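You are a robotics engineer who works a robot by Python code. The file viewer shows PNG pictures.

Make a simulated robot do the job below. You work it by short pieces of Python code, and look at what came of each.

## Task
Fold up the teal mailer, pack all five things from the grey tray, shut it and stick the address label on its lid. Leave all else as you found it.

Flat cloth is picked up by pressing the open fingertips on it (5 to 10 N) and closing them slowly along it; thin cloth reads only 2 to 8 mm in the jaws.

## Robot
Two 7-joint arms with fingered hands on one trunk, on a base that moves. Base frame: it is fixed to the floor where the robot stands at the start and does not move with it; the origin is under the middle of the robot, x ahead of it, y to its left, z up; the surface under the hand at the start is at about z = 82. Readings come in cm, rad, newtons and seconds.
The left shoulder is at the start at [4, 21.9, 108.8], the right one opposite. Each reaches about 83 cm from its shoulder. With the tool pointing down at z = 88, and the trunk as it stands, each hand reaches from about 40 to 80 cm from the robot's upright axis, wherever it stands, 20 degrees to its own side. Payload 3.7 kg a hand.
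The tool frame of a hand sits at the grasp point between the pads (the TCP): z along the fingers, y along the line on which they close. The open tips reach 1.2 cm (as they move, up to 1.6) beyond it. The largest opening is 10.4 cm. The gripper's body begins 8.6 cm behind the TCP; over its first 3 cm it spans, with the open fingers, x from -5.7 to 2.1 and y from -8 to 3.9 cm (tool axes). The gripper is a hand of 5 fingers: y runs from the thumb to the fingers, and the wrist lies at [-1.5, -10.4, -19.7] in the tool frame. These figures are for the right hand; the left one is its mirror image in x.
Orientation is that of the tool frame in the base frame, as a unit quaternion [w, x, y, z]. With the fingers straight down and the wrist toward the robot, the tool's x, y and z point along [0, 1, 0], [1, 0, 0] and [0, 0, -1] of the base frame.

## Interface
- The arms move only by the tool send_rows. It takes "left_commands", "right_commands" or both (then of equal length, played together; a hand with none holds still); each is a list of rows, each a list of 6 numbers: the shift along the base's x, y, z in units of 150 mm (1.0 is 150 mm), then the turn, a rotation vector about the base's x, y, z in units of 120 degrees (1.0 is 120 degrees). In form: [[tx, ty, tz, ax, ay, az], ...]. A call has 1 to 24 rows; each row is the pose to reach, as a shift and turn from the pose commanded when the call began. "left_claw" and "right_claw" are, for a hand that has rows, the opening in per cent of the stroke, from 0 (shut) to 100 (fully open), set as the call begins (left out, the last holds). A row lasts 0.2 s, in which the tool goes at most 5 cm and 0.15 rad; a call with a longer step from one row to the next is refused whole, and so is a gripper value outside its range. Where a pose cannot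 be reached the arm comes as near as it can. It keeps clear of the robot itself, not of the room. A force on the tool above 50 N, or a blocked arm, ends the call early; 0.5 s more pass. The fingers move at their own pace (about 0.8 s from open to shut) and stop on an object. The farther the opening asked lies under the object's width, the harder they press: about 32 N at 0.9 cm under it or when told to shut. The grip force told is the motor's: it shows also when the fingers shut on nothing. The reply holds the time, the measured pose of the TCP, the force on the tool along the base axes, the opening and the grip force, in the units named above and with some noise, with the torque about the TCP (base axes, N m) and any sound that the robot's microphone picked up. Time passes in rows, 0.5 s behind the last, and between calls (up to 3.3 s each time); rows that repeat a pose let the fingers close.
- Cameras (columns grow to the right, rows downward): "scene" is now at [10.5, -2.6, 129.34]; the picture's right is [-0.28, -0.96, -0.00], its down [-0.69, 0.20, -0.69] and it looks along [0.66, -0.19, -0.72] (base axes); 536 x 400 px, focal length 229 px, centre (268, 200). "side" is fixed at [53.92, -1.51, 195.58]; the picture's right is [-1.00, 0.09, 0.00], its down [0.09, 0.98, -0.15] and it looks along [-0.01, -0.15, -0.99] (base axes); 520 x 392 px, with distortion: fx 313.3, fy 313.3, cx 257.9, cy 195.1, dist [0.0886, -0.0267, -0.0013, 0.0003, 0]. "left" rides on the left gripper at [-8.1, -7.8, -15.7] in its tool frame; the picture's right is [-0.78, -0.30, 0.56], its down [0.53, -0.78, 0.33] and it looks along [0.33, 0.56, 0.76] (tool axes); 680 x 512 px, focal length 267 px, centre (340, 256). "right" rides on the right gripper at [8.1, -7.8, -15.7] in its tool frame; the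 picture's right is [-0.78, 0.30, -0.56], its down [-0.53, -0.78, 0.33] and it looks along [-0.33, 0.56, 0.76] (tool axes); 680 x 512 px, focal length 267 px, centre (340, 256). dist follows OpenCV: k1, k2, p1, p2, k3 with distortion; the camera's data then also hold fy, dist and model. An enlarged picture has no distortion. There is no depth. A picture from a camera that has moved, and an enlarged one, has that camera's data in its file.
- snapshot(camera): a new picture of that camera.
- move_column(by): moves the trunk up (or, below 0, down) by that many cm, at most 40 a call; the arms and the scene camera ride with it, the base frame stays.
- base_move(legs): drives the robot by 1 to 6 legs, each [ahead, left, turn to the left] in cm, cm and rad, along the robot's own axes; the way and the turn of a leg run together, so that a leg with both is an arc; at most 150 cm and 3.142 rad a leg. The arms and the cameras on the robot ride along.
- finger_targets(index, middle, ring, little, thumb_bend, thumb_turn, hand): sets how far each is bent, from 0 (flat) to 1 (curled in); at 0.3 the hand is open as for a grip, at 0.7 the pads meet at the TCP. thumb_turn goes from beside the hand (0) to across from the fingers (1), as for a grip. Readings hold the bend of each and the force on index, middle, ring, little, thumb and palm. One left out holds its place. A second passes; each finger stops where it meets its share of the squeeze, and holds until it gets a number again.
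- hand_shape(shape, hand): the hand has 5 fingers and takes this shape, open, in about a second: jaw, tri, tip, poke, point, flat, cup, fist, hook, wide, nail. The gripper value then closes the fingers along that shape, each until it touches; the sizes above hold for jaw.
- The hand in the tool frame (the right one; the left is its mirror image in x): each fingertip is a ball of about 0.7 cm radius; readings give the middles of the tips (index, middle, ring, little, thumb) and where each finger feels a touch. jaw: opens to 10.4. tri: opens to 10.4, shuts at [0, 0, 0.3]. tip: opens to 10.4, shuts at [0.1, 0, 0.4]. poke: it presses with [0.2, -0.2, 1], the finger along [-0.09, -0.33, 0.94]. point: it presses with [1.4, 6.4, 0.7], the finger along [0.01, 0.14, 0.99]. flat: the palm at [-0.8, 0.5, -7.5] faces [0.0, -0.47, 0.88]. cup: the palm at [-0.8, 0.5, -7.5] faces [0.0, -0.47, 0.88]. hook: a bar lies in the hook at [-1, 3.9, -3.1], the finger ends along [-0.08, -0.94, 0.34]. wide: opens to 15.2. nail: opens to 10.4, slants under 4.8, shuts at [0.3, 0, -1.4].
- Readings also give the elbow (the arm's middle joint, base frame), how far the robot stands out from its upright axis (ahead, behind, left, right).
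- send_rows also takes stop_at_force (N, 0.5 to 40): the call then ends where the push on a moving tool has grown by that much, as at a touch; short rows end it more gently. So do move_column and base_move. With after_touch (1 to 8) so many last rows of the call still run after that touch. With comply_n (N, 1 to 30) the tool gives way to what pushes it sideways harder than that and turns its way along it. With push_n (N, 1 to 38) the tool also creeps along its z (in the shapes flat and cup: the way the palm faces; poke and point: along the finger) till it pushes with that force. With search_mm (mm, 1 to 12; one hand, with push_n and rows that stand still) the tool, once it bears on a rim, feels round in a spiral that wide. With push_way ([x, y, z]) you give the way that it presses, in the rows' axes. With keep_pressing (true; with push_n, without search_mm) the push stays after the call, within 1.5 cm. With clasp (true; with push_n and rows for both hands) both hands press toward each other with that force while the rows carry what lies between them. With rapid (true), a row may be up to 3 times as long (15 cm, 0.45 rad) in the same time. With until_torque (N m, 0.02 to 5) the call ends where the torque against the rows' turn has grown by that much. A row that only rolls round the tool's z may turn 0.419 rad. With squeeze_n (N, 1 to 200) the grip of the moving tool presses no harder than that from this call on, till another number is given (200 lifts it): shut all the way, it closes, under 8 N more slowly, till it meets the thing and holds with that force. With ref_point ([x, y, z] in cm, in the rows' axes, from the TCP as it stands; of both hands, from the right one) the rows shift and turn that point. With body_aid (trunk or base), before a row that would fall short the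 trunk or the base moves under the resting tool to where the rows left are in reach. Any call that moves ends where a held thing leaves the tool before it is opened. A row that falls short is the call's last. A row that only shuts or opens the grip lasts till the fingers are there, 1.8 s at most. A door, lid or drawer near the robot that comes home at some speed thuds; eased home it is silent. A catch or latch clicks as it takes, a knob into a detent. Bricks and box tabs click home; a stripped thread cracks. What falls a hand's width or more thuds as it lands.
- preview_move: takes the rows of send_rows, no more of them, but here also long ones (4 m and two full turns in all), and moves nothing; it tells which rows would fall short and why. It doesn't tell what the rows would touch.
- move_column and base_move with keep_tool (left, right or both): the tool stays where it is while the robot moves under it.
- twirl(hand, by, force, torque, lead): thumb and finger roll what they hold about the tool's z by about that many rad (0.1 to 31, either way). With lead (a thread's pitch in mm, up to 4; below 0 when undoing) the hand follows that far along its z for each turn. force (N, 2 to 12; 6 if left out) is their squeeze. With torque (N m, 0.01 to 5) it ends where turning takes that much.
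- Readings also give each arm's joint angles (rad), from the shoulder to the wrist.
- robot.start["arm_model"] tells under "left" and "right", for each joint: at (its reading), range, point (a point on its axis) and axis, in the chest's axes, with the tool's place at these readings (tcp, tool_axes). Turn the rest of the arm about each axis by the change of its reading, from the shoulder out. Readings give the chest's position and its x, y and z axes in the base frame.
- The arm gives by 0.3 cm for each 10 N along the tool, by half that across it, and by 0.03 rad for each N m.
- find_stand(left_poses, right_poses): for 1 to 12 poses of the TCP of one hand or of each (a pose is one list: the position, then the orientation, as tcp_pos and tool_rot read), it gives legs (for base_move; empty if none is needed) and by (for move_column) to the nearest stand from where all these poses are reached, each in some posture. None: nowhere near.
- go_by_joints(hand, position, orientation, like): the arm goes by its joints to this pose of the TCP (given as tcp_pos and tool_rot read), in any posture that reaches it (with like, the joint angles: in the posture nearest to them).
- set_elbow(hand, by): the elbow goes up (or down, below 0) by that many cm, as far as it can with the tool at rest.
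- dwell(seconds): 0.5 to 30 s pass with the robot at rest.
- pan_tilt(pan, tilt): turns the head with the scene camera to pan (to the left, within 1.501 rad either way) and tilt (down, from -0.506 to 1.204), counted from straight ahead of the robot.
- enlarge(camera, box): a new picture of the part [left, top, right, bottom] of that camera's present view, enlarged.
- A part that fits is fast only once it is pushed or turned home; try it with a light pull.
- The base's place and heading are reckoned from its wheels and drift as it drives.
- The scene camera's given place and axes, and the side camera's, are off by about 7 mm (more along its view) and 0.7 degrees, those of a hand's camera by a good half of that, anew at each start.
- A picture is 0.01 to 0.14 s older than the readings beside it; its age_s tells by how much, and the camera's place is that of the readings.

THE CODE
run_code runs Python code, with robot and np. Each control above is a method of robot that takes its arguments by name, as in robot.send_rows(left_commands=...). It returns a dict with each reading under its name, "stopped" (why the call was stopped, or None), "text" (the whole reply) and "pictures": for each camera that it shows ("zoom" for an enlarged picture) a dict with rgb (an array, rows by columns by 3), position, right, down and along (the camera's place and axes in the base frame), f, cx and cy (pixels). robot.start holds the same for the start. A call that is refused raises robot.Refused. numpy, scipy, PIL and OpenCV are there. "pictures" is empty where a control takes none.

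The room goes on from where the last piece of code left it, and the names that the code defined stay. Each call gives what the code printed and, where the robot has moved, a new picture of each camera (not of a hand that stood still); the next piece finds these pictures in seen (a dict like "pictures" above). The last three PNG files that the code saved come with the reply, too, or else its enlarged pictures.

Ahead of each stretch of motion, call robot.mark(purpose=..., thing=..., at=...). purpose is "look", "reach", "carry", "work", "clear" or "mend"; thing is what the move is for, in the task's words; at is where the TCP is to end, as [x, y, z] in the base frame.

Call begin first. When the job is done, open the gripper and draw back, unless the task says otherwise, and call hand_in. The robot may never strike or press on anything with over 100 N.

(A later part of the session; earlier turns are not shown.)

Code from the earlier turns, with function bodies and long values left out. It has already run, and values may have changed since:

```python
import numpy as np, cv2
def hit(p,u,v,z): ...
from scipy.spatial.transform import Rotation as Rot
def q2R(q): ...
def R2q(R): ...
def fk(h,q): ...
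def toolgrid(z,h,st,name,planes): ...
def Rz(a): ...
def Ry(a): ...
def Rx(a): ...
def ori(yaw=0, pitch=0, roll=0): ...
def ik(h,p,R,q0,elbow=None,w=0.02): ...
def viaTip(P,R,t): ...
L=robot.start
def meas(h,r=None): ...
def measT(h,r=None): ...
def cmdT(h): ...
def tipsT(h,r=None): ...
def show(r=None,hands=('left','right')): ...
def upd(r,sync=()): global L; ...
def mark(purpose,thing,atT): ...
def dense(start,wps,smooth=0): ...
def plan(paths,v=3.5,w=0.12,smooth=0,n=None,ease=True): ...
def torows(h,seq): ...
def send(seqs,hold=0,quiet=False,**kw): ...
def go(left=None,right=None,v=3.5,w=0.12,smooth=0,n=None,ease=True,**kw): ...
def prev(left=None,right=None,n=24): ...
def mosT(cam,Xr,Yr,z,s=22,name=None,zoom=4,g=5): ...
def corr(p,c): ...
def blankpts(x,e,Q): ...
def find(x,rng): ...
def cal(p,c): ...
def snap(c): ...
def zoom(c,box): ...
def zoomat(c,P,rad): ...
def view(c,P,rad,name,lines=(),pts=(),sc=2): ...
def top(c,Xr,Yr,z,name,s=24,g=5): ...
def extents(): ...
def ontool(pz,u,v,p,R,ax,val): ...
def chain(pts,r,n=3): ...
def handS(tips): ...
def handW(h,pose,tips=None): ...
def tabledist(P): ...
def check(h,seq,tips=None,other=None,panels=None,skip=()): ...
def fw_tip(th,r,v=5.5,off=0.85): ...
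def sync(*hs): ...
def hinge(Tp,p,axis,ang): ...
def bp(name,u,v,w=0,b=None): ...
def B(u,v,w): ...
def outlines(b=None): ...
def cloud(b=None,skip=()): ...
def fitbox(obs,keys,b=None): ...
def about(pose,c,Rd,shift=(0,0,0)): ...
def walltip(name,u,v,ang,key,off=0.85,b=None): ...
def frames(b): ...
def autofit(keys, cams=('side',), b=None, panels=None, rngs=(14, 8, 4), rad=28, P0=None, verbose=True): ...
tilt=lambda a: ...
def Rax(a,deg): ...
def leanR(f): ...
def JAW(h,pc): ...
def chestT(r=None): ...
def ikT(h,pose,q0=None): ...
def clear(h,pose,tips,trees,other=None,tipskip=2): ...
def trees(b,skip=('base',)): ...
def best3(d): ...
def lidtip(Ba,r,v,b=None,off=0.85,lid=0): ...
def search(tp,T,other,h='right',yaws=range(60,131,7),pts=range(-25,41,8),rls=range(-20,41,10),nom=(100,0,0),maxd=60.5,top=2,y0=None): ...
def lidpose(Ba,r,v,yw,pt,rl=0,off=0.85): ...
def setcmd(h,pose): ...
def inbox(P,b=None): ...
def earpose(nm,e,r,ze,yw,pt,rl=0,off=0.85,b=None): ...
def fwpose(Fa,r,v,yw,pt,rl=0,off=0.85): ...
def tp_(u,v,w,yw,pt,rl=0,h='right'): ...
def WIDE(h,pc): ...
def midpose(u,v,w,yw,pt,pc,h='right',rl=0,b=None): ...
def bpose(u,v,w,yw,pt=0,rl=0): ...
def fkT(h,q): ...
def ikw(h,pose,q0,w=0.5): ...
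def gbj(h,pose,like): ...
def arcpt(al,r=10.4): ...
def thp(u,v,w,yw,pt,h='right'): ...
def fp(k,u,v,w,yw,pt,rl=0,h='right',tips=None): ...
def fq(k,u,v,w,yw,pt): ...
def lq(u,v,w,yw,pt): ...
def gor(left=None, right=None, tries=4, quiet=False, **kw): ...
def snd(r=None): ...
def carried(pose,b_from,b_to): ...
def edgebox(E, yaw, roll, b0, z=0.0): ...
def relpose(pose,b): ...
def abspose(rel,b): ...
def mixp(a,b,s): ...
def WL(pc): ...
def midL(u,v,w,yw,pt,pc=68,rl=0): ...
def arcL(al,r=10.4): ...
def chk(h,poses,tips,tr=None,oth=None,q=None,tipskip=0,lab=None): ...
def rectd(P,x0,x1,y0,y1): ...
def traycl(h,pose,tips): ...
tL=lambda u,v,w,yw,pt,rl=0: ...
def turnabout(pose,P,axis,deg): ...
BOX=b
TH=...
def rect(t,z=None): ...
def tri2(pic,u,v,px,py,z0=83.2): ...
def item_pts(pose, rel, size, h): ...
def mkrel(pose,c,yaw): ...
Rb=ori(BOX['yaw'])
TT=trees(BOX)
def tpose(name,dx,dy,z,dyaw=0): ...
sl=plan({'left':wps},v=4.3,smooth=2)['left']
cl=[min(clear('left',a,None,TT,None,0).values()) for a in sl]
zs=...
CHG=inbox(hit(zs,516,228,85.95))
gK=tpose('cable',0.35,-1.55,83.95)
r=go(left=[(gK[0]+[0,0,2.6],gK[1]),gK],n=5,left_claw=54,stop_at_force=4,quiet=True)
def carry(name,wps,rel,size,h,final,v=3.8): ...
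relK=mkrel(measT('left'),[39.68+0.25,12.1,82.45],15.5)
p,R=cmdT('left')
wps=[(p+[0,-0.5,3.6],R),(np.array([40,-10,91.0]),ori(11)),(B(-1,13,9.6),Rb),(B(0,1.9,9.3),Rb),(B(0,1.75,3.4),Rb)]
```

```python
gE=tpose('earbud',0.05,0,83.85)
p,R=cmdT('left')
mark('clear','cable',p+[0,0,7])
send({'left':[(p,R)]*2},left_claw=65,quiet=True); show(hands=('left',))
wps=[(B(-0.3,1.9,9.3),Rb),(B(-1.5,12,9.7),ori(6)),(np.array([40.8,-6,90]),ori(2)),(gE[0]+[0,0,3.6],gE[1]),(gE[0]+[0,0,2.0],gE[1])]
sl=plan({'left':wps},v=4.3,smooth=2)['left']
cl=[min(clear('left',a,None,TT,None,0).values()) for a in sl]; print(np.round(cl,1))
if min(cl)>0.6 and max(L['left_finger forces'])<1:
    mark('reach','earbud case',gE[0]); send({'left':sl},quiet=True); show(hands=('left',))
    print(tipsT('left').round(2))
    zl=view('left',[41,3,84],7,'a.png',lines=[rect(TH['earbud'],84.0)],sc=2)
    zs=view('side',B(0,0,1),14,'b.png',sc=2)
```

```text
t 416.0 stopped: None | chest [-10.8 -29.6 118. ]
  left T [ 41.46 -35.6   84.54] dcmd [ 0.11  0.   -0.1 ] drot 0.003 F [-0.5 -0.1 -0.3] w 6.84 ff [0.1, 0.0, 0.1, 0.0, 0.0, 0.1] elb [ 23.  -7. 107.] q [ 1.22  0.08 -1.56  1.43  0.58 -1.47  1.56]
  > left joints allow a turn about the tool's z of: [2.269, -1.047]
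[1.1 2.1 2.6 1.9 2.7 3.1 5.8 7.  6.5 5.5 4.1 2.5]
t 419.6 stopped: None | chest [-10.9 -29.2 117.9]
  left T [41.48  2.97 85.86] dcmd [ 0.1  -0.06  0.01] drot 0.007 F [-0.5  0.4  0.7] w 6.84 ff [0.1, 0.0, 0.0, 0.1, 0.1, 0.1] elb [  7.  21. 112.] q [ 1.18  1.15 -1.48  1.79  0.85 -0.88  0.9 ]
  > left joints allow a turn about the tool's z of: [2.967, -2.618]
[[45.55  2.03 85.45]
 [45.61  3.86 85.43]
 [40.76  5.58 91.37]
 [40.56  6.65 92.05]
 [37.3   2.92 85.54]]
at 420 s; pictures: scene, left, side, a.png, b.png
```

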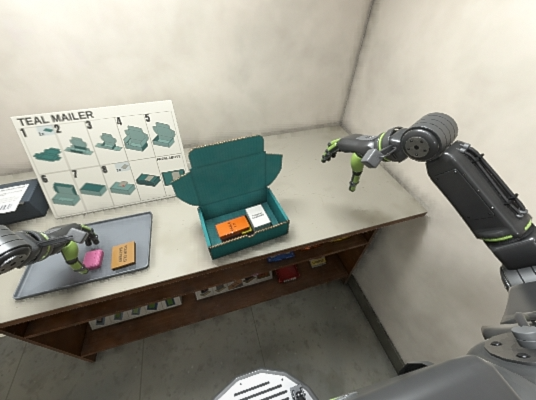

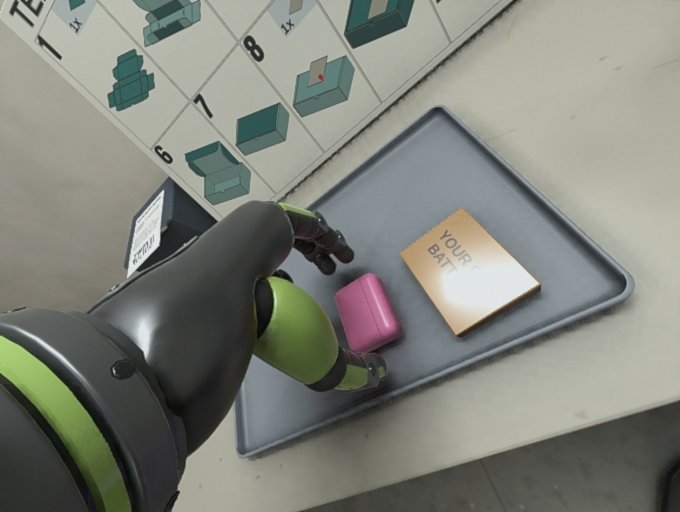

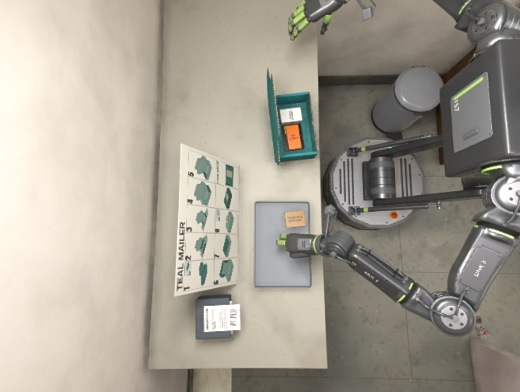

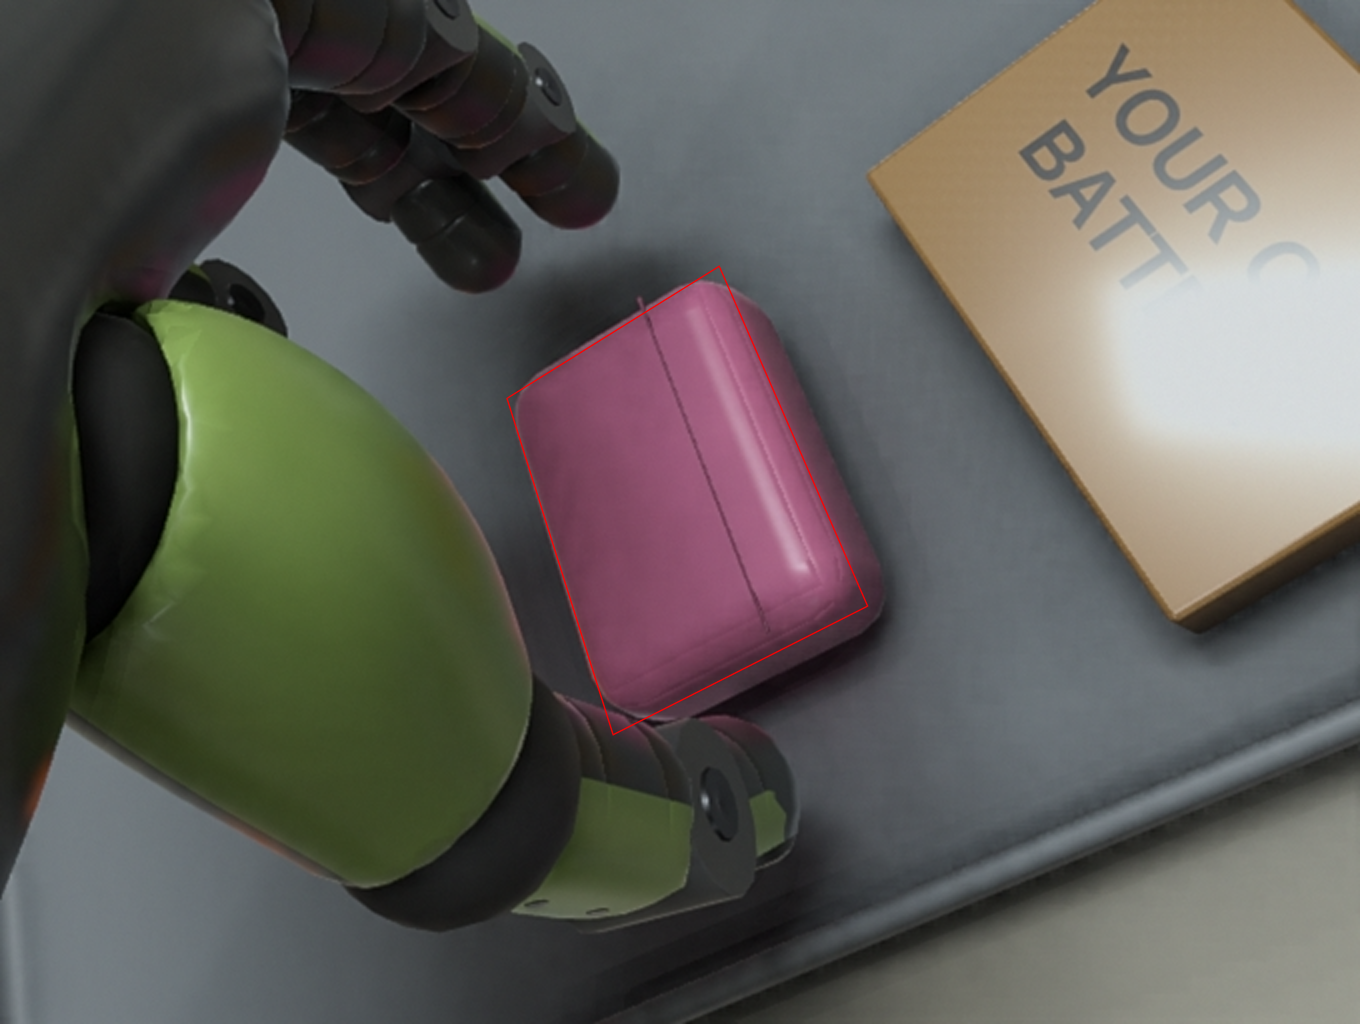

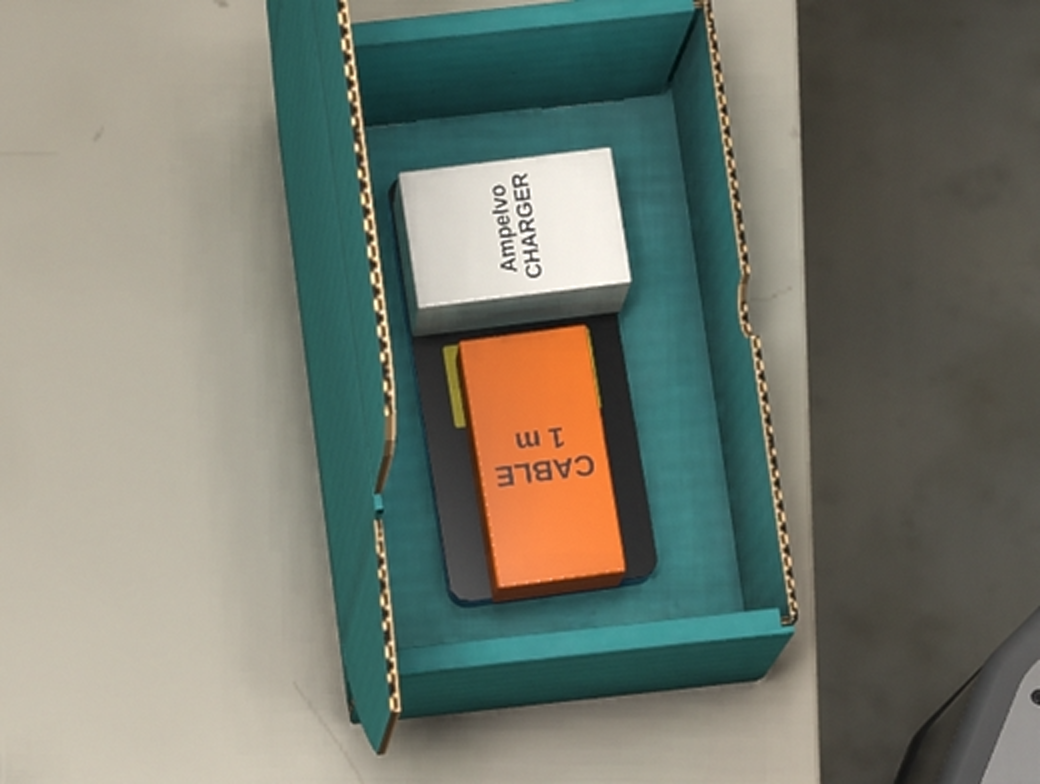

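```python
CAB=inbox(hit(zs,542,457,84.85)); print(CAB.round(2))
r=go(left=[gE],n=3,ease=False,stop_at_force=4,quiet=True); show(hands=('left',))
if not r['stopped']:
    send({'left':[gE]*6},left_claw=0,squeeze_n=10,quiet=True); show(hands=('left',))
    if 4.3<L['left_width']<5.5 and min(L['left_finger forces'][0],L['left_finger forces'][1])>2:
        relE=mkrel(measT('left'),[41.4,3.03,82.45],0)
        p,R=cmdT('left'); u_,v_=CAB[0],CAB[1]+0.2
        wps=[(p+[0,-0.5,3.6],R),(np.array([40.2,-12,91.0]),ori(4)),(B(-1,13,9.5),Rb),(B(u_,v_+0.3,9.2),Rb),(B(u_,v_,5.0),Rb)]
        carry('earbud case',wps,relE,(5.2,4),2.0,(B(u_,v_,4.1),Rb))
```

```text
[-0.06  3.28  2.63]
t 420.9 stopped: None | chest [-10.9 -29.2 117.9]
  left T [41.57  2.96 83.8 ] dcmd [ 0.19 -0.07 -0.05] drot 0.007 F [ 0.3 -0.3  0.4] w 6.84 ff [0.0, 0.0, 0.0, 0.0, 0.1, 0.0] elb [  8.  20. 112.] q [ 1.14  1.13 -1.48  1.76  0.81 -0.84  0.92]
  > left joints allow a turn about the tool's z of: [2.443, -2.793]
t 422.9 stopped: None | chest [-10.9 -29.2 117.9]
  left T [41.57  2.97 83.8 ] dcmd [ 0.19 -0.06 -0.05] drot 0.007 F [-0.  -0.8 -0.5] w 4.52 ff [5.0, 4.5, 0.1, 0.0, 9.6, 0.1] elb [  8.  20. 112.] q [ 1.14  1.13 -1.48  1.76  0.81 -0.84  0.92]
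  > left_touch: [[-0.88, 2.36, 0.35], [0.78, 2.36, 0.45], -, -, [0.02, -2.74, 0.36]]
  > left joints allow a turn about the tool's z of: [2.443, -2.793]
[(2.6, 23.4, 0.73), (4.8, 20.4, 0.66), (5.6, 16.9, 0.62), (6.5, 13.5, 0.58), (7.3, 10.3, 0.56), (6.1, 7.6, 0.56), (3.6, 5.9, 0.58), (2.9, 3.4, 0.59), (1.9, 1.6, 0.57), (1.8, 1.5, 0.57), (2.4, 3.3, 0.57), (2.3, 4.4, 0.53), (1.9, 4.4, 0.52)]
t 425.9 stopped: None | chest [-10.8 -29.4 118.1]
  left T [ 41.18 -34.11  87.02] dcmd [ 0.06 -0.2  -0.11] drot 0.007 F [0.3 0.4 0.1] w 4.48 ff [5.0, 4.4, 0.0, 0.0, 9.5, 0.0] elb [ 23.  -5. 108.] q [ 1.24  0.13 -1.53  1.52  0.6  -1.52  1.54]
  > left_touch: [[-0.88, 2.37, 0.38], [0.83, 2.46, 0.42], -, -, [0.01, -2.78, 0.27]]
  > left joints allow a turn about the tool's z of: [2.443, -1.396]
t 427.3 stopped: stopped in row 5 (left hand): the force on the tool changed by as much as was asked; the commanded pose now lies on the row's line, as far along as the tool got | chest [-10.8 -29.4 118.1]
  left T [ 41.23 -34.02  86.38] dcmd [0. 0. 0.] drot 0.000 F [-0.5  0.9  0. ] w 4.52 ff [5.0, 5.3, 0.0, 0.1, 10.3, 0.0] elb [ 23.  -6. 108.] q [ 1.23  0.13 -1.53  1.51  0.59 -1.51  1.54]
  > left_touch: [[-0.95, 2.38, 0.45], [0.88, 2.36, 0.4], -, -, [-0.01, -2.81, 0.29]]
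  > left joints allow a turn about the tool's z of: [2.443, -1.396]
  > stopped in row 5 (left hand): the force on the tool changed by as much as was asked; the commanded pose now lies on the row's line, as far along as the tool got
at 427 s; pictures: scene, left, side
```

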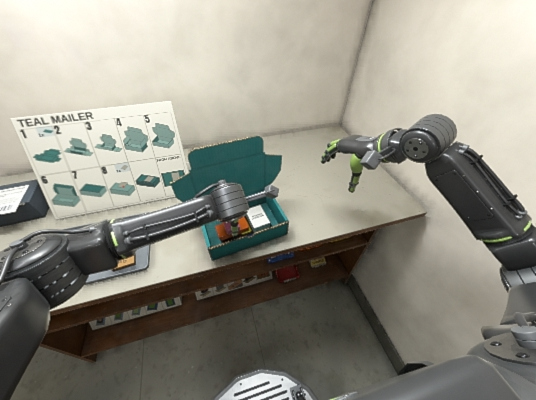

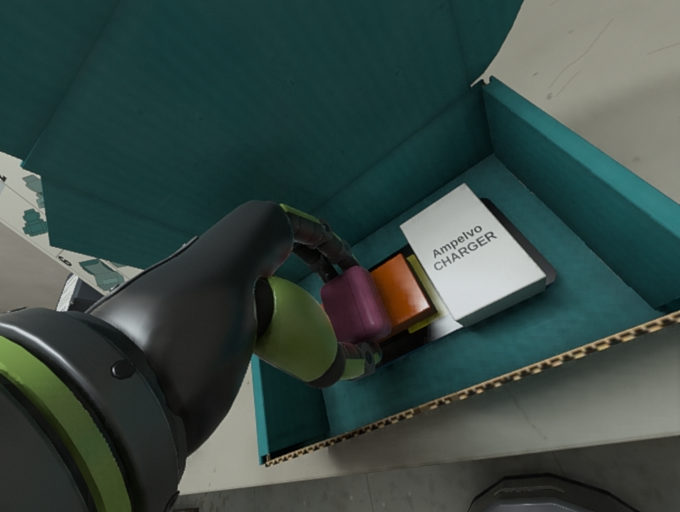

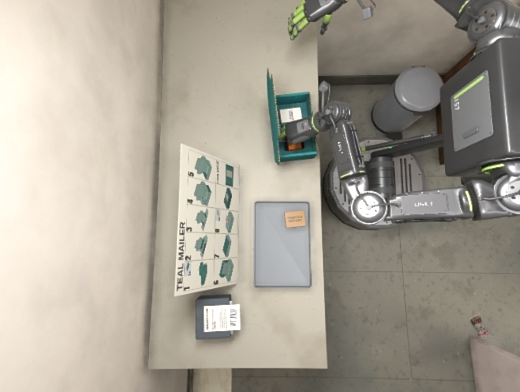

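```python
gB=tpose('battery',0,0,83.72,-90)
p,R=cmdT('left')
mark('clear','earbud case',p+[0,0,5])
send({'left':[(p,R)]*2},left_claw=66,quiet=True); show(hands=('left',))
wps=[(B(-0.3,3.5,9.3),ori(4)),(B(-1.8,12,9.9),ori(-22)),(np.array([40,-12,90.5]),ori(-60)),(gB[0]+[0,0,3.6],ori(-80)),(gB[0]+[0,0,1.9],gB[1])]
sl=plan({'left':wps},v=4.3,w=0.13,smooth=2)['left']
cl=[min(clear('left',a,None,TT,None,0).values()) for a in sl]; print(np.round(cl,1))
pv=robot.preview_move(left_commands=torows('left',sl))['text']; print(pv[:200])
if min(cl)>0.6 and max(L['left_finger forces'])<1 and pv.startswith('every row'):
    mark('reach','battery',gB[0]); send({'left':sl},quiet=True); show(hands=('left',))
    print(tipsT('left').round(2))
    zl=view('left',[41,-4.3,84],7,'a.png',lines=[rect(TH['battery'])],sc=2)
    zs=view('side',B(0,0,1),14,'b.png',sc=2)
```

```text
t 428.8 stopped: None | chest [-10.8 -29.4 118.1]
  left T [ 41.19 -33.93  86.29] dcmd [-0.04  0.1  -0.09] drot 0.000 F [0.  0.7 0.5] w 7.05 ff [0.0, 0.1, 0.0, 0.0, 0.0, 0.1] elb [ 23.  -5. 108.] q [ 1.23  0.14 -1.53  1.51  0.58 -1.52  1.54]
  > left joints allow a turn about the tool's z of: [2.443, -1.396]
[1.7 2.1 2.6 2.1 2.1 2.  2.6 3.  3.8 5.3 6.2 5.  3.5 2.3]
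every row is in reach
left fingertips at the last pose, as now bent (base frame): [[39.5, -12.1, 85.2], [41.3, -12.1, 85.2], [42.8, -7.2, 91.2], [44.0, -7.1, 91.9], [40.3, -3.6, 85.3]]
t 432.1 stopped: None | chest [-10.8 -29.4 118.2]
  left T [40.73 -4.29 85.7 ] dcmd [-0.17  0.    0.08] drot 0.011 F [-0.6 -0.7  0.5] w 6.97 ff [0.0, 0.0, 0.0, 0.0, 0.0, 0.1] elb [ 14.  15. 110.] q [ 1.17  0.88 -1.33  1.27  1.96 -1.17 -1.25]
  > left joints allow a turn about the tool's z of: [1.92, -3.84]
[[ 4.026e+01 -8.510e+00  8.534e+01]
 [ 4.201e+01 -8.330e+00  8.525e+01]
 [ 4.314e+01 -3.330e+00  9.117e+01]
 [ 4.416e+01 -3.130e+00  9.194e+01]
 [ 4.026e+01 -4.000e-02  8.538e+01]]
at 432 s; pictures: scene, left, side, a.png, b.png
```

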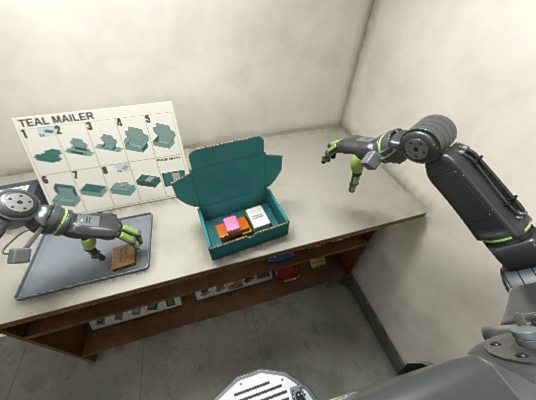

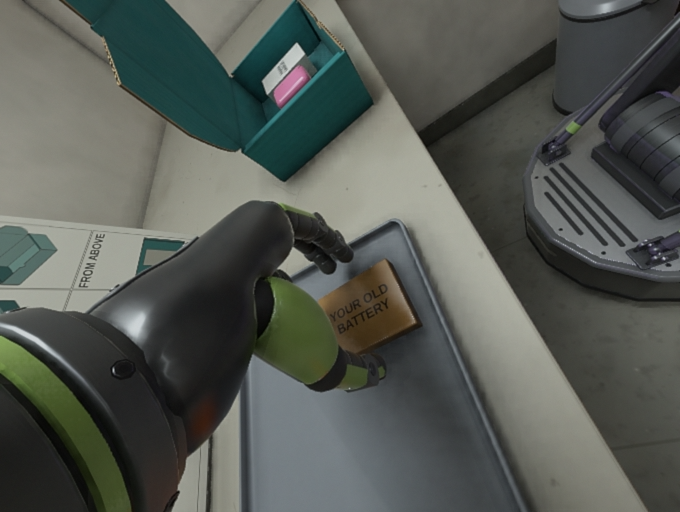

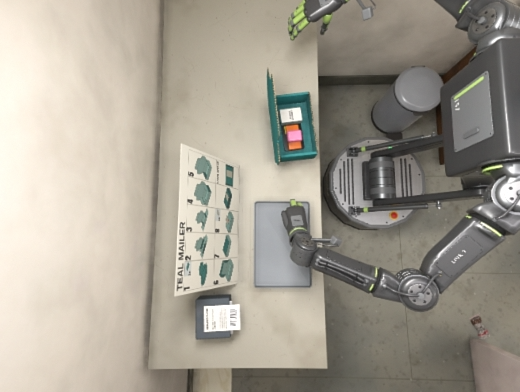

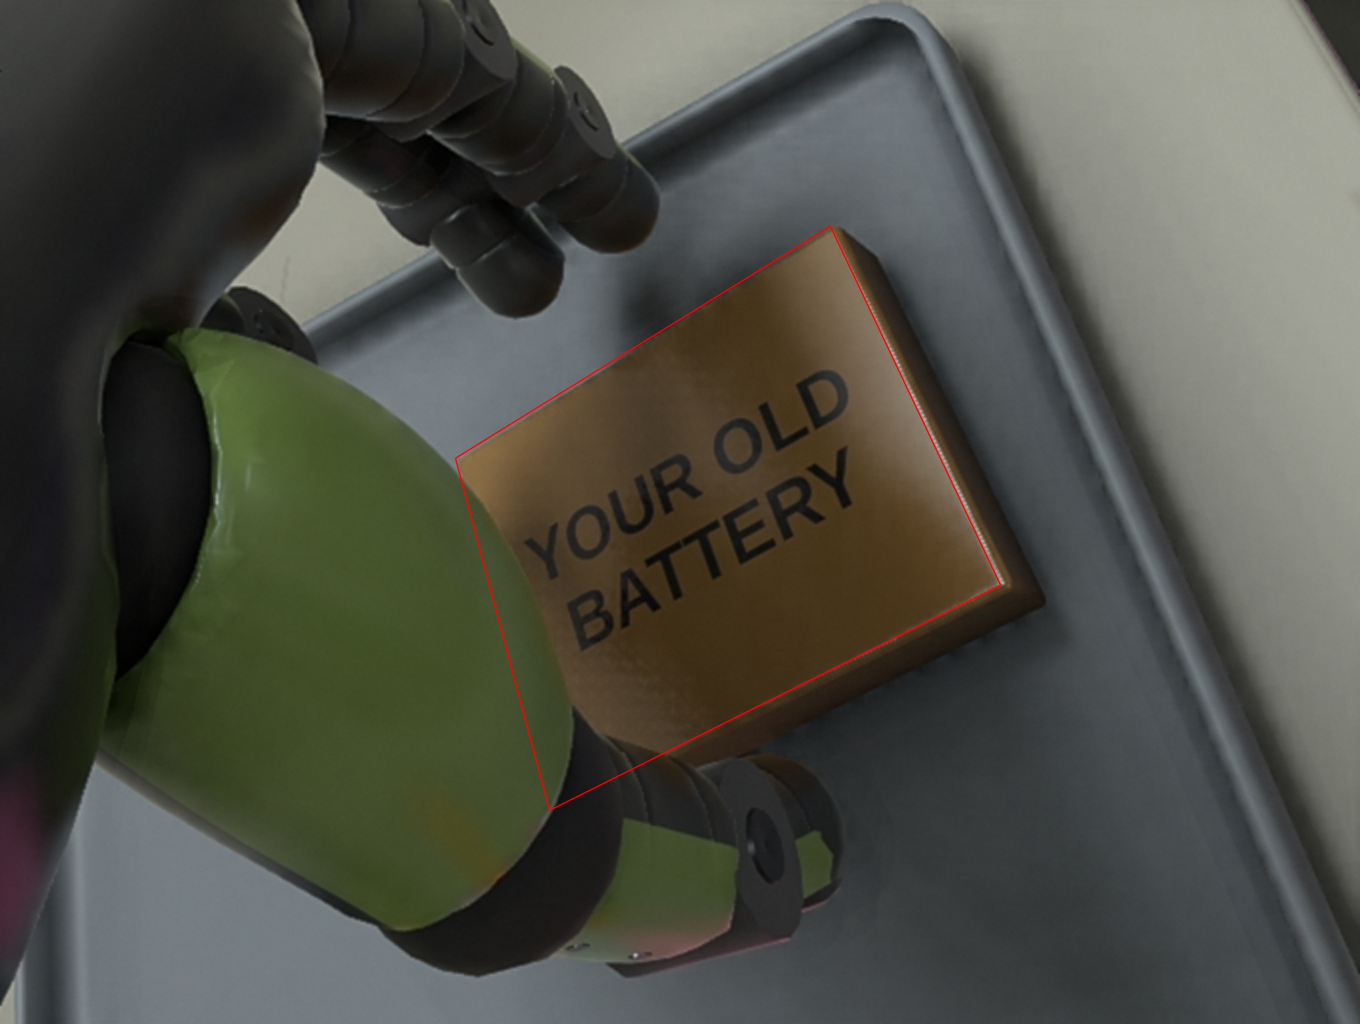

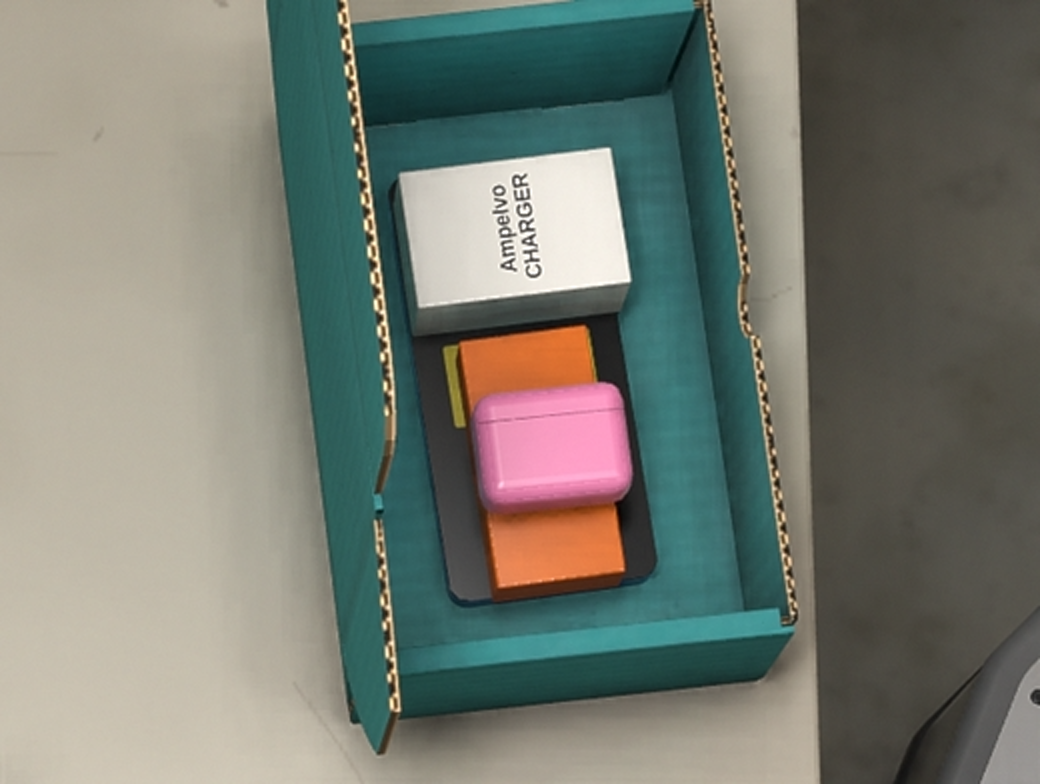

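```python
r=go(left=[gB],n=3,ease=False,stop_at_force=4,quiet=True); show(hands=('left',))
gB=cmdT('left')
send({'left':[gB]*6},left_claw=0,squeeze_n=10,quiet=True); show(hands=('left',))
if 4.7<L['left_width']<5.7 and min(L['left_finger forces'][0],L['left_finger forces'][1])>2:
    relB=mkrel(measT('left'),[40.9,-4.29,82.45],5.5); hb=measT('left')[0][2]-82.45
    Rq=ori(BOX['yaw']-90); p,R=cmdT('left'); u_,v_=CHG[0]-0.05,CHG[1]+0.1
    wps=[(p+[0,-0.5,3.8],R),(np.array([39,-16,91.3]),Rq),(B(-1,11,9.4),Rq),(B(u_,v_+0.3,9.0),Rq),(B(u_,v_,3.8+hb+0.8),Rq)]
    carry('battery',wps,relB,(6.93,5.44),1.4,(B(u_,v_,3.8+hb),Rq))
```

```text
t 433.3 stopped: None | chest [-10.8 -29.3 118.2]
  left T [40.9  -4.24 83.59] dcmd [ 0.    0.05 -0.13] drot 0.011 F [ 0.2 -0.5 -0.1] w 6.97 ff [0.1, 0.1, 0.1, 0.0, 0.0, 0.1] elb [ 14.  15. 110.] q [ 1.15  0.86 -1.36  1.24  1.98 -1.13 -1.29]
  > left joints allow a turn about the tool's z of: [1.745, -3.84]
t 435.4 stopped: None | chest [-10.8 -29.3 118.2]
  left T [40.9  -4.24 83.57] dcmd [ 0.    0.05 -0.15] drot 0.010 F [ 0.  -0.2 -0.1] w 4.95 ff [4.3, 5.4, 0.0, 0.0, 9.7, 0.0] elb [ 14.  15. 109.] q [ 1.15  0.86 -1.36  1.24  1.98 -1.13 -1.29]
  > left_touch: [[-0.96, 2.67, 0.37], [0.93, 2.58, 0.35], -, -, [0.05, -2.81, 0.26]]
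  > left joints allow a turn about the tool's z of: [1.745, -3.84]
[(2.4, 16.5, 0.74), (5.0, 13.4, 0.74), (6.1, 10.2, 0.78), (5.6, 7.4, 0.81), (3.1, 5.3, 0.84), (2.3, 3.0, 0.86), (1.8, 1.7, 0.87), (2.1, 1.7, 0.86), (2.1, 2.8, 0.76), (2.3, 3.6, 0.65), (1.4, 3.7, 0.54), (0.7, 3.4, 0.44), (0.6, 3.3, 0.43)]
t 439.4 stopped: None | chest [-10.7 -29.7 118. ]
  left T [ 41.76 -42.18  87.76] dcmd [-0.25 -0.26 -0.09] drot 0.010 F [-0.  -0.8 -0.4] w 4.95 ff [4.4, 5.4, 0.1, 0.0, 9.8, 0.0] elb [ 24.  -8. 110.] q [ 1.33  0.05 -1.51  1.03  1.67 -0.92 -0.57]
  > left_touch: [[-0.75, 2.58, 0.36], [0.91, 2.54, 0.36], -, -, [-0.05, -2.88, 0.23]]
  > left joints allow a turn about the tool's z of: [0.524, -2.094]
t 440.7 stopped: stopped in row 4 (left hand): the force on the tool changed by as much as was asked; the commanded pose now lies on the row's line, as far along as the tool got | chest [-10.8 -29.7 118. ]
  left T [ 42.   -41.99  87.27] dcmd [0. 0. 0.] drot 0.000 F [0.1 1.  0.6] w 4.95 ff [4.4, 5.7, 0.0, 0.1, 10.0, 0.0] elb [ 24.  -8. 110.] q [ 1.32  0.05 -1.5   1.01  1.67 -0.91 -0.58]
  > left_touch: [[-0.83, 2.57, 0.43], [0.97, 2.54, 0.42], -, -, [0.01, -2.88, 0.35]]
  > left joints allow a turn about the tool's z of: [0.524, -2.094]
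  > stopped in row 4 (left hand): the force on the tool changed by as much as was asked; the commanded pose now lies on the row's line, as far along as the tool got
at 441 s; pictures: scene, left, side
```

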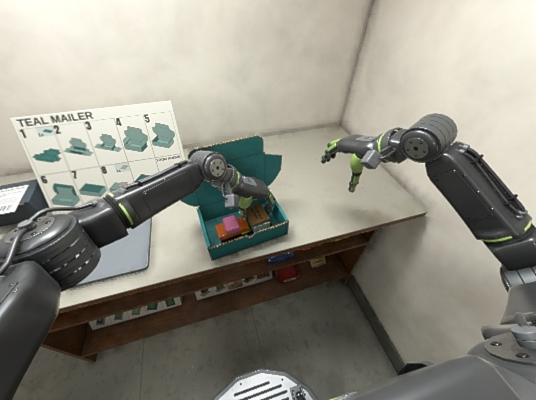

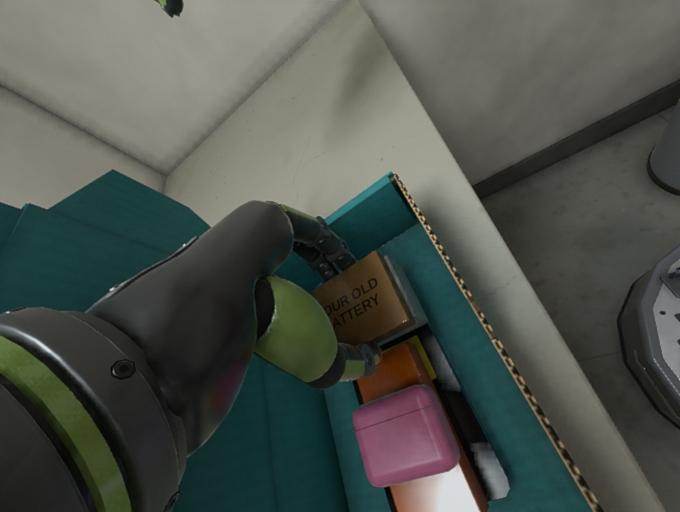

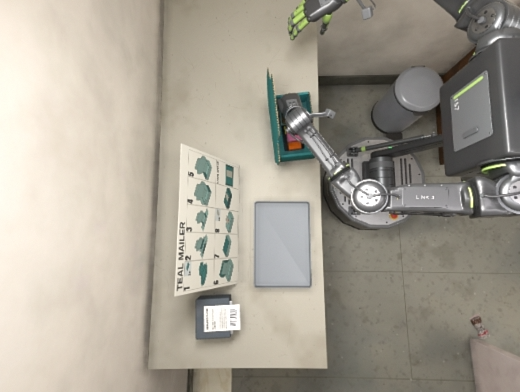

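```python
def hs(h,hd,dn,rl=0):
    # handshake pose: fingers along heading hd (box frame; mirrored for the left hand), dn below level, index up
    s=1 if h=='right' else -1; a=np.radians(BOX['yaw']+s*hd); d=np.radians(dn)
    z=np.array([np.cos(a)*np.cos(d),np.sin(a)*np.cos(d),-np.sin(d)]); y=s*np.array([np.sin(a),-np.cos(a),0]); R=np.c_[np.cross(y,z),y,z]
    return Rot.from_rotvec(z*np.radians(s*rl)).as_matrix()@R
def TRI(h,w):
    y=w/2+0.78; return np.array([[0.87,y,0.38],[-0.88,y,0.38],[-2.47,-0.6,-5.8],[-3.63,-0.7,-6.4],[0,-y,0.3]])*([1,1,1] if h=='right' else [-1,1,1])
def st(phi,th,tk): return dict(BOX,lid=90-BOX['B']+phi,dL=th,dR=th,tuck=tk)
def flp(h,phi,th,hd,dn,a=9.3,d=4.0,tk=57):
    s=1 if h=='left' else -1; R=hs(h,hd,dn)
    return (bp('dL' if h=='left' else 'dR',13.46+a,s*(10.2+d),0,st(phi,th,tk))-R[:,2]*0.35,R)
SEQ=[(0,0,75),(0,30,60),(0,60,45),(0,92,30),(20,92,30),(45,92,30)]
for dn in (10,25,40):
  for h in ('left','right'):
    q=np.array(L[h+'_joint angles']); p0,R0=measT(h); first=flp(h,0,0,75,dn)
    for f in np.linspace(0,1,10): q,e,pts,mg=ikT(h,mixp((p0+[0,0,6],R0),first,f),q)
    out=[]
    for phi,th,hd in SEQ:
        P=flp(h,phi,th,hd,dn); q,e,pts,mg=ikT(h,P,q); tr=trees(st(phi,th,57),('base','dL' if h=='left' else 'dR')); o='right' if h=='left' else 'left'
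        c=clear(h,P,TRI(h,0.25),tr,handW(o,flp(o,phi,th,hd,dn),TRI(o,0.25)),0)
        print(dn,h,phi,th,P[0].round(1),best3(c),'e %.2f mg %.2f'%(e,mg),q.round(1),pts[3].round(0),pts[5].round(0))
```

```text
10 left 0 0 [ 47.2 -21.9  97.9] lid 3.2, tuck 5.2, sL 8.2 e 0.00 mg 0.71 [ 0.3  0.4 -0.4  1.8  0.6 -0.5  1.4] [ 5.  4. 91.] [ 30.  -8. 100.]
10 left 0 30 [ 45.3 -22.8  97.9] lid 3.2, tuck 5.1, tL 8.0 e 0.00 mg 0.54 [ 0.2  0.2 -0.4  2.  -0.1 -0.7  1.8] [ 1. -2. 88.] [ 25. -14. 100.]
10 left 0 60 [ 43.9 -24.5  97.9] lid 2.9, tuck 4.8, tL 6.9 e 0.00 mg 0.48 [ 0.2  0.1 -0.5  2.  -0.7 -0.9  2.2] [-0. -6. 87.] [ 22. -21. 100.]
10 left 0 92 [ 43.6 -26.8  97.9] lid 2.7, tuck 4.4, tL 5.7 e 0.00 mg 0.38 [ 0.3 -0.  -0.7  1.9 -1.  -1.2  2.4] [  3. -10.  88.] [ 21. -29. 100.]
10 left 20 92 [ 40.7 -27.1  95.9] lid 2.4, sL 3.8, tL 3.8 e 0.00 mg 0.39 [ 0.2 -0.  -0.8  1.9 -1.1 -1.2  2.5] [ -0. -10.  87.] [ 19. -29.  98.]
10 left 45 92 [ 38.3 -27.5  92.3] sL 0.6, tL 0.8, F 0.8 e 0.00 mg 0.39 [ 0.1 -0.  -0.8  1.9 -1.2 -1.1  2.6] [-4. -9. 87.] [ 16. -30.  94.]
10 right 0 0 [ 51.1 -50.7  97.9] lid 3.2, tuck 5.2, sR 8.2 e 0.00 mg 0.80 [ 0.6  0.4  0.   1.2  1.6 -1.   0.3] [ 10. -64.  94.] [ 38. -69. 100.]
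10 right 0 30 [ 49.  -50.5  97.9] lid 3.2, tuck 5.1, tR 8.0 e 0.00 mg 0.88 [ 0.3  0.5 -0.1  1.6  1.3 -0.6  0.7] [  4. -66.  92.] [ 32. -65. 100.]
10 right 0 60 [ 47.2 -49.2  97.9] lid 2.9, tuck 4.8, tR 6.9 e 0.00 mg 0.64 [ 0.2  0.4 -0.1  1.9  0.6 -0.6  1.3] [ -0. -63.  89.] [ 27. -58. 100.]
10 right 0 92 [ 46.4 -47.   97.9] lid 2.7, tuck 4.4, tR 5.7 e 0.00 mg 0.52 [ 0.1  0.2 -0.2  2.  -0.2 -0.7  1.8] [ -1. -57.  87.] [ 24. -51. 100.]
10 right 20 92 [ 43.5 -47.4  95.9] lid 2.4, sR 3.8, tR 3.8 e 0.00 mg 0.46 [ 0.   0.2 -0.2  2.1 -0.2 -0.6  1.8] [ -5. -57.  87.] [ 21. -51.  98.]
10 right 45 92 [ 41.  -47.8  92.3] sR 0.6, tR 0.8, F 0.8 e 0.00 mg 0.47 [-0.1  0.2 -0.1  2.  -0.2 -0.5  1.8] [ -9. -56.  87.] [ 19. -52.  94.]
25 left 0 0 [ 47.3 -22.   97.9] lid 3.2, tuck 5.1, sL 8.4 e 0.00 mg 0.64 [ 0.5  0.4 -0.4  1.9  0.5 -0.8  1.4] [ 8.  5. 93.] [ 30.  -9. 105.]
25 left 0 30 [ 45.3 -22.8  97.9] lid 3.0, tuck 4.9, tL 8.1 e 0.00 mg 0.49 [ 0.3  0.3 -0.5  2.  -0.  -1.   1.7] [ 5.  0. 90.] [ 26. -15. 105.]
25 left 0 60 [ 44.  -24.5  97.9] lid 2.7, tuck 4.7, sL 7.8 e 0.00 mg 0.47 [ 0.3  0.1 -0.6  2.  -0.5 -1.3  2. ] [ 5. -5. 89.] [ 23. -22. 105.]
25 left 0 92 [ 43.7 -26.8  97.9] lid 2.5, tuck 4.3, tL 7.5 e 0.00 mg 0.36 [ 0.4 -0.  -0.7  1.9 -0.8 -1.5  2.2] [  6. -10.  89.] [ 23. -29. 105.]
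25 left 20 92 [ 40.8 -27.2  96. ] lid 2.3, tuck 4.0, sL 5.6 e 0.00 mg 0.36 [ 0.3 -0.  -0.8  1.9 -0.9 -1.5  2.2] [  3. -11.  88.] [ 20. -30. 103.]
25 left 45 92 [ 38.3 -27.5  92.4] tuck 1.0, tL 2.0, sL 2.0 e 0.00 mg 0.37 [ 0.2 -0.  -0.8  1.9 -1.  -1.4  2.3] [ -0. -10.  87.] [ 17. -30.  99.]
25 right 0 0 [ 51.1 -50.7  97.9] lid 3.2, tuck 5.1, sR 8.4 e 0.00 mg 0.96 [ 0.6  0.6 -0.2  1.4  1.4 -1.   0.5] [ 10. -68.  97.] [ 38. -68. 105.]
25 right 0 30 [ 49.  -50.4  97.9] lid 3.0, tuck 4.9, tR 8.1 e 0.00 mg 0.81 [ 0.4  0.6 -0.2  1.7  1.  -0.8  1. ] [  5. -70.  95.] [ 32. -64. 105.]
25 right 0 60 [ 47.3 -49.1  97.9] lid 2.7, tuck 4.7, sR 7.8 e 0.00 mg 0.57 [ 0.3  0.4 -0.2  1.9  0.4 -0.9  1.4] [  3. -65.  91.] [ 28. -58. 105.]
25 right 0 92 [ 46.4 -47.   97.9] lid 2.5, tuck 4.3, tR 7.5 e 0.00 mg 0.46 [ 0.3  0.3 -0.3  2.1 -0.1 -1.1  1.7] [  3. -60.  89.] [ 25. -50. 105.]
25 right 20 92 [ 43.5 -47.4  96. ] lid 2.3, tuck 4.0, sR 5.6 e 0.00 mg 0.39 [ 0.1  0.3 -0.2  2.1 -0.1 -1.   1.7] [ -1. -60.  88.] [ 22. -50. 103.]
25 right 45 92 [ 41.  -47.7  92.4] tuck 1.0, tR 2.0, sR 2.0 e 0.00 mg 0.38 [-0.   0.3 -0.2  2.1 -0.2 -0.9  1.7] [ -5. -60.  87.] [ 20. -51.  99.]
40 left 0 0 [ 47.3 -22.   98. ] lid 3.1, tuck 5.1, sL 8.5 e 0.00 mg 0.64 [ 0.7  0.6 -0.7  1.9  0.5 -1.1  1.6] [12.  8. 98.] [ 31. -11. 110.]
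40 left 0 30 [ 45.3 -22.8  98. ] lid 2.8, tuck 4.9, sL 8.3 e 0.00 mg 0.50 [ 0.6  0.4 -0.6  2.   0.1 -1.4  1.7] [11.  2. 94.] [ 27. -16. 110.]
40 left 0 60 [ 44.  -24.5  98. ] lid 2.5, tuck 4.6, tL 7.9 e 0.00 mg 0.44 [ 0.5  0.1 -0.6  2.  -0.3 -1.6  1.7] [ 9. -7. 91.] [ 25. -23. 110.]
40 left 0 92 [ 43.7 -26.8  98. ] lid 2.3, tuck 4.0, other 7.4 e 0.00 mg 0.27 [ 0.5 -0.1 -0.7  1.9 -0.7 -1.7  1.9] [ 10. -13.  91.] [ 25. -30. 110.]
40 left 20 92 [ 40.8 -27.2  96.1] lid 2.1, tuck 2.3, sL 5.8 e 0.00 mg 0.27 [ 0.4 -0.1 -0.7  1.9 -0.8 -1.7  1.9] [  6. -13.  90.] [ 22. -31. 108.]
40 left 45 92 [ 38.4 -27.5  92.5] tuck -0.6, lid 2.0, tL 2.1 e 0.00 mg 0.29 [ 0.3 -0.1 -0.8  1.9 -0.8 -1.6  2. ] [  3. -13.  88.] [ 20. -31. 104.]
40 right 0 0 [ 51.1 -50.7  98. ] lid 3.1, tuck 5.1, sR 8.5 e 0.00 mg 1.08 [ 0.8  0.7 -0.6  1.4  1.4 -0.9  0.7] [ 11. -72. 103.] [ 39. -65. 110.]
40 right 0 30 [ 49.  -50.4  98. ] lid 2.8, tuck 4.9, sR 8.3 e 0.00 mg 0.77 [ 0.7  0.8 -0.6  1.7  0.9 -0.9  1.3] [  8. -74. 101.] [ 33. -61. 110.]
40 right 0 60 [ 47.3 -49.1  98. ] lid 2.5, tuck 4.6, tR 7.9 e 0.00 mg 0.56 [ 0.5  0.7 -0.4  2.   0.4 -1.1  1.6] [  7. -70.  97.] [ 29. -56. 110.]
40 right 0 92 [ 46.4 -47.   98. ] lid 2.3, tuck 4.0, other 7.4 e 0.00 mg 0.48 [ 0.5  0.3 -0.4  2.  -0.  -1.4  1.6] [  8. -61.  92.] [ 27. -49. 110.]
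40 right 20 92 [ 43.5 -47.4  96.1] lid 2.1, tuck 2.3, tR 5.8 e 0.00 mg 0.39 [ 0.3  0.3 -0.3  2.1 -0.1 -1.4  1.6] [  4. -60.  90.] [ 24. -49. 108.]
40 right 45 92 [ 41.1 -47.7  92.5] tuck -0.6, lid 2.0, tR 2.1 e 0.00 mg 0.36 [ 0.2  0.3 -0.3  2.2 -0.1 -1.3  1.6] [ -0. -60.  88.] [ 22. -49. 104.]
at 441 s; pictures: none, as the robot has not moved
```

```python
p,R=cmdT('left')
mark('clear','battery',p+[0,0,5])
send({'left':[(p,R)]*2},left_claw=60,quiet=True); show(hands=('left',))
mark('reach','mailer lid',B(7.5,0,24.3))
upd(robot.hand_shape(shape='tri',hand='right')); print(L['right_fingertips'])
def tkp(phi,tk,pt,v=0,d=4.1):
    R=ori(BOX['yaw'],pt); return (bp('tuck',27.44+d,v,0,st(phi,0,tk))-R[:,2]*0.35,R)
def back(P,s): return (P[0]-P[1][:,2]*s,P[1])
PHI0=BOX['B']+BOX['lid']-90; print(PHI0)
gT=tkp(PHI0,0,18)
preL=back(flp('left',PHI0,0,75,20),5.5)
wl=[(B(-0.8,-4.3,10.2),R),mixp((B(-3,8,12.5),R),(B(-3,8,12.5),preL[1]),0.3),mixp((B(-1,19,14.5),R),(B(-1,19,14.5),preL[1]),0.72),preL]
sl=plan({'left':wl},v=4,w=0.13,smooth=2)['left']
sr=plan({'right':[(np.array([40,-56,108.]),ori(12,16)),back(gT,4.5)]},v=3.5,smooth=2)['right']
n=len(sl); sr=[cmdT('right')]*(n-len(sr))+sr; print(n)
ql=qr=None
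for a,b_ in zip(sl,sr):
    ql,e,pts,mg=ikT('left',a,ql); qr,e2,pts2,mg2=ikT('right',b_,qr)
    o=handW('right',b_,TRI('right',6)); c=clear('left',a,None,TT,o,0); c2=clear('right',b_,TRI('right',6),TT,None,0)
    print(a[0].round(1),best3(c),'mg %.2f'%mg,pts[3].round(0),'|',b_[0].round(1),best3(c2),'mg %.2f'%mg2,pts2[3].round(0))
print(robot.preview_move(left_commands=torows('left',sl),right_commands=torows('right',sr))['text'])
```

```text
t 442.2 stopped: None | chest [-10.8 -29.7 118. ]
  left T [ 42.   -41.98  87.24] dcmd [-0.    0.01 -0.03] drot 0.000 F [ 0.  -0.2  0.1] w 6.18 ff [0.1, 0.0, 0.1, 0.1, 0.0, 0.0] elb [ 24.  -8. 110.] q [ 1.32  0.05 -1.5   1.01  1.67 -0.91 -0.58]
  > left joints allow a turn about the tool's z of: [0.524, -2.094]
[[0.88, 5.66, 0.39], [-0.87, 5.93, 0.38], [-2.54, -0.82, -5.16], [-3.59, -0.98, -5.49], [-0.06, -5.79, 0.17]]
0.8942789917316674
19
[ 41.8 -41.9  89.4] tuck 1.0, iR 1.4, tR 1.4 mg 0.46 [ 24.  -8. 109.] | [ 38.1 -63.  100.8] dR 12.6, lid 16.2, tuck 16.5 mg 0.50 [ -0. -82. 111.]
[ 41.2 -40.9  92.4] tuck 2.3, lid 2.4, iR 4.0 mg 0.52 [ 24.  -6. 110.] | [ 38.1 -63.  100.8] dR 12.6, lid 16.2, tuck 16.5 mg 0.50 [ -1. -82. 114.]
[ 40.4 -38.6  92.9] lid 2.4, tuck 2.5, dL 5.5 mg 0.63 [ 23.  -2. 109.] | [ 38.1 -63.  100.8] dR 12.6, lid 16.2, tuck 16.5 mg 0.50 [ -1. -82. 114.]
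[ 39.7 -36.2  93.4] lid 2.4, tuck 2.5, dL 5.1 mg 0.74 [ 22.   1. 107.] | [ 38.1 -63.  100.8] dR 12.6, lid 16.2, tuck 16.5 mg 0.50 [ -1. -82. 115.]
[ 38.9 -33.9  93.8] lid 2.6, tuck 2.7, dL 3.9 mg 0.84 [ 20.   4. 105.] | [ 38.1 -63.  100.8] dR 12.6, lid 16.2, tuck 16.5 mg 0.50 [ -1. -82. 115.]
[ 38.1 -31.5  94.3] lid 2.9, tuck 3.0, dL 3.0 mg 0.86 [ 18.   7. 104.] | [ 38.1 -63.  100.8] dR 12.6, lid 16.2, tuck 16.5 mg 0.50 [ -1. -82. 115.]
[ 37.7 -29.4  94.7] dL 3.2, lid 3.6, tuck 3.9 mg 0.78 [ 16.   9. 103.] | [ 38.1 -63.  100.8] dR 12.6, lid 16.2, tuck 16.5 mg 0.50 [ -1. -82. 115.]
[ 37.7 -27.8  95. ] dL 3.2, sL 4.4, tL 4.4 mg 0.73 [ 14.  10. 102.] | [ 38.1 -63.  100.8] dR 12.6, lid 16.2, tuck 16.5 mg 0.50 [ -1. -82. 115.]
[ 37.8 -26.2  95.3] dL 3.6, lid 4.4, sL 5.1 mg 0.69 [ 12.  11. 101.] | [ 38.1 -63.  100.8] dR 12.6, lid 16.2, tuck 16.5 mg 0.50 [ -1. -82. 115.]
[ 37.8 -24.6  95.6] dL 4.0, lid 4.7, tuck 5.6 mg 0.66 [ 10.  12. 100.] | [ 38.4 -61.7 102.1] dR 11.8, lid 15.0, tuck 15.3 mg 0.47 [  0. -82. 115.]
[ 37.9 -23.   95.8] dL 3.7, lid 5.3, tuck 6.7 mg 0.62 [ 8. 13. 99.] | [ 39.1 -59.3 104.6] dR 10.9, tuck 13.0, lid 13.1 mg 0.44 [  2. -82. 115.]
[ 38.  -21.4  96.1] dL 3.8, lid 6.4, tuck 7.7 mg 0.59 [ 6. 14. 98.] | [ 39.7 -56.9 107. ] dR 10.9, tuck 10.9, lid 11.7 mg 0.43 [  4. -81. 116.]
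[ 38.1 -19.9  96.4] dL 4.2, lid 7.3, tuck 8.6 mg 0.56 [ 4. 14. 98.] | [ 40.8 -54.  108.3] tuck 8.4, lid 10.0, dR 10.2 mg 0.43 [  7. -80. 117.]
[ 38.5 -18.6  96.8] dL 4.6, lid 7.9, tuck 9.3 mg 0.54 [ 3. 15. 98.] | [ 42.  -50.8 108.9] tuck 5.6, lid 8.3, dR 8.9 mg 0.46 [ 10. -78. 118.]
[ 40.  -18.3  97.5] dL 3.4, lid 7.6, tuck 8.8 mg 0.54 [ 3. 14. 97.] | [ 43.2 -47.6 109.4] tuck 3.5, lid 7.7, dR 8.4 mg 0.49 [ 13. -76. 119.]
[ 41.5 -18.   98.1] dL 2.7, lid 7.7, tuck 8.7 mg 0.54 [ 3. 13. 96.] | [ 44.5 -44.4 109.9] tuck 2.4, lid 7.6, dR 8.6 mg 0.55 [ 15. -74. 120.]
[ 43.  -17.6  98.8] dL 2.7, lid 8.1, tuck 8.9 mg 0.55 [ 4. 11. 94.] | [ 45.7 -41.2 110.4] tuck 2.4, lid 8.0, dR 10.0 mg 0.61 [ 18. -71. 122.]
[ 44.4 -17.3  99.5] dL 3.5, lid 8.8, tuck 9.5 mg 0.55 [ 4.  8. 93.] | [ 46.9 -38.  111. ] tuck 3.2, lid 8.4, dR 12.1 mg 0.69 [ 19. -68. 123.]
[ 45.1 -17.2  99.8] dL 4.0, lid 8.7, tuck 9.5 mg 0.56 [ 4.  7. 92.] | [ 47.5 -36.6 111.2] tuck 3.8, lid 8.1, dL 13.2 mg 0.73 [ 20. -67. 123.]
every row is in reach
left fingertips at the last pose, as now bent (base frame): [[47.2, -20.6, 100.5], [47.0, -20.0, 98.8], [40.9, -15.6, 99.3], [40.5, -14.6, 98.5], [39.7, -22.5, 99.6]]
right fingertips at the last pose, as now bent (base frame): [[49.4, -39.7, 112.6], [49.7, -41.4, 112.7], [41.8, -43.3, 116.0], [41.5, -44.4, 116.3], [38.4, -41.0, 109.2]]
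at 443 s; pictures: scene, right, left, side
```

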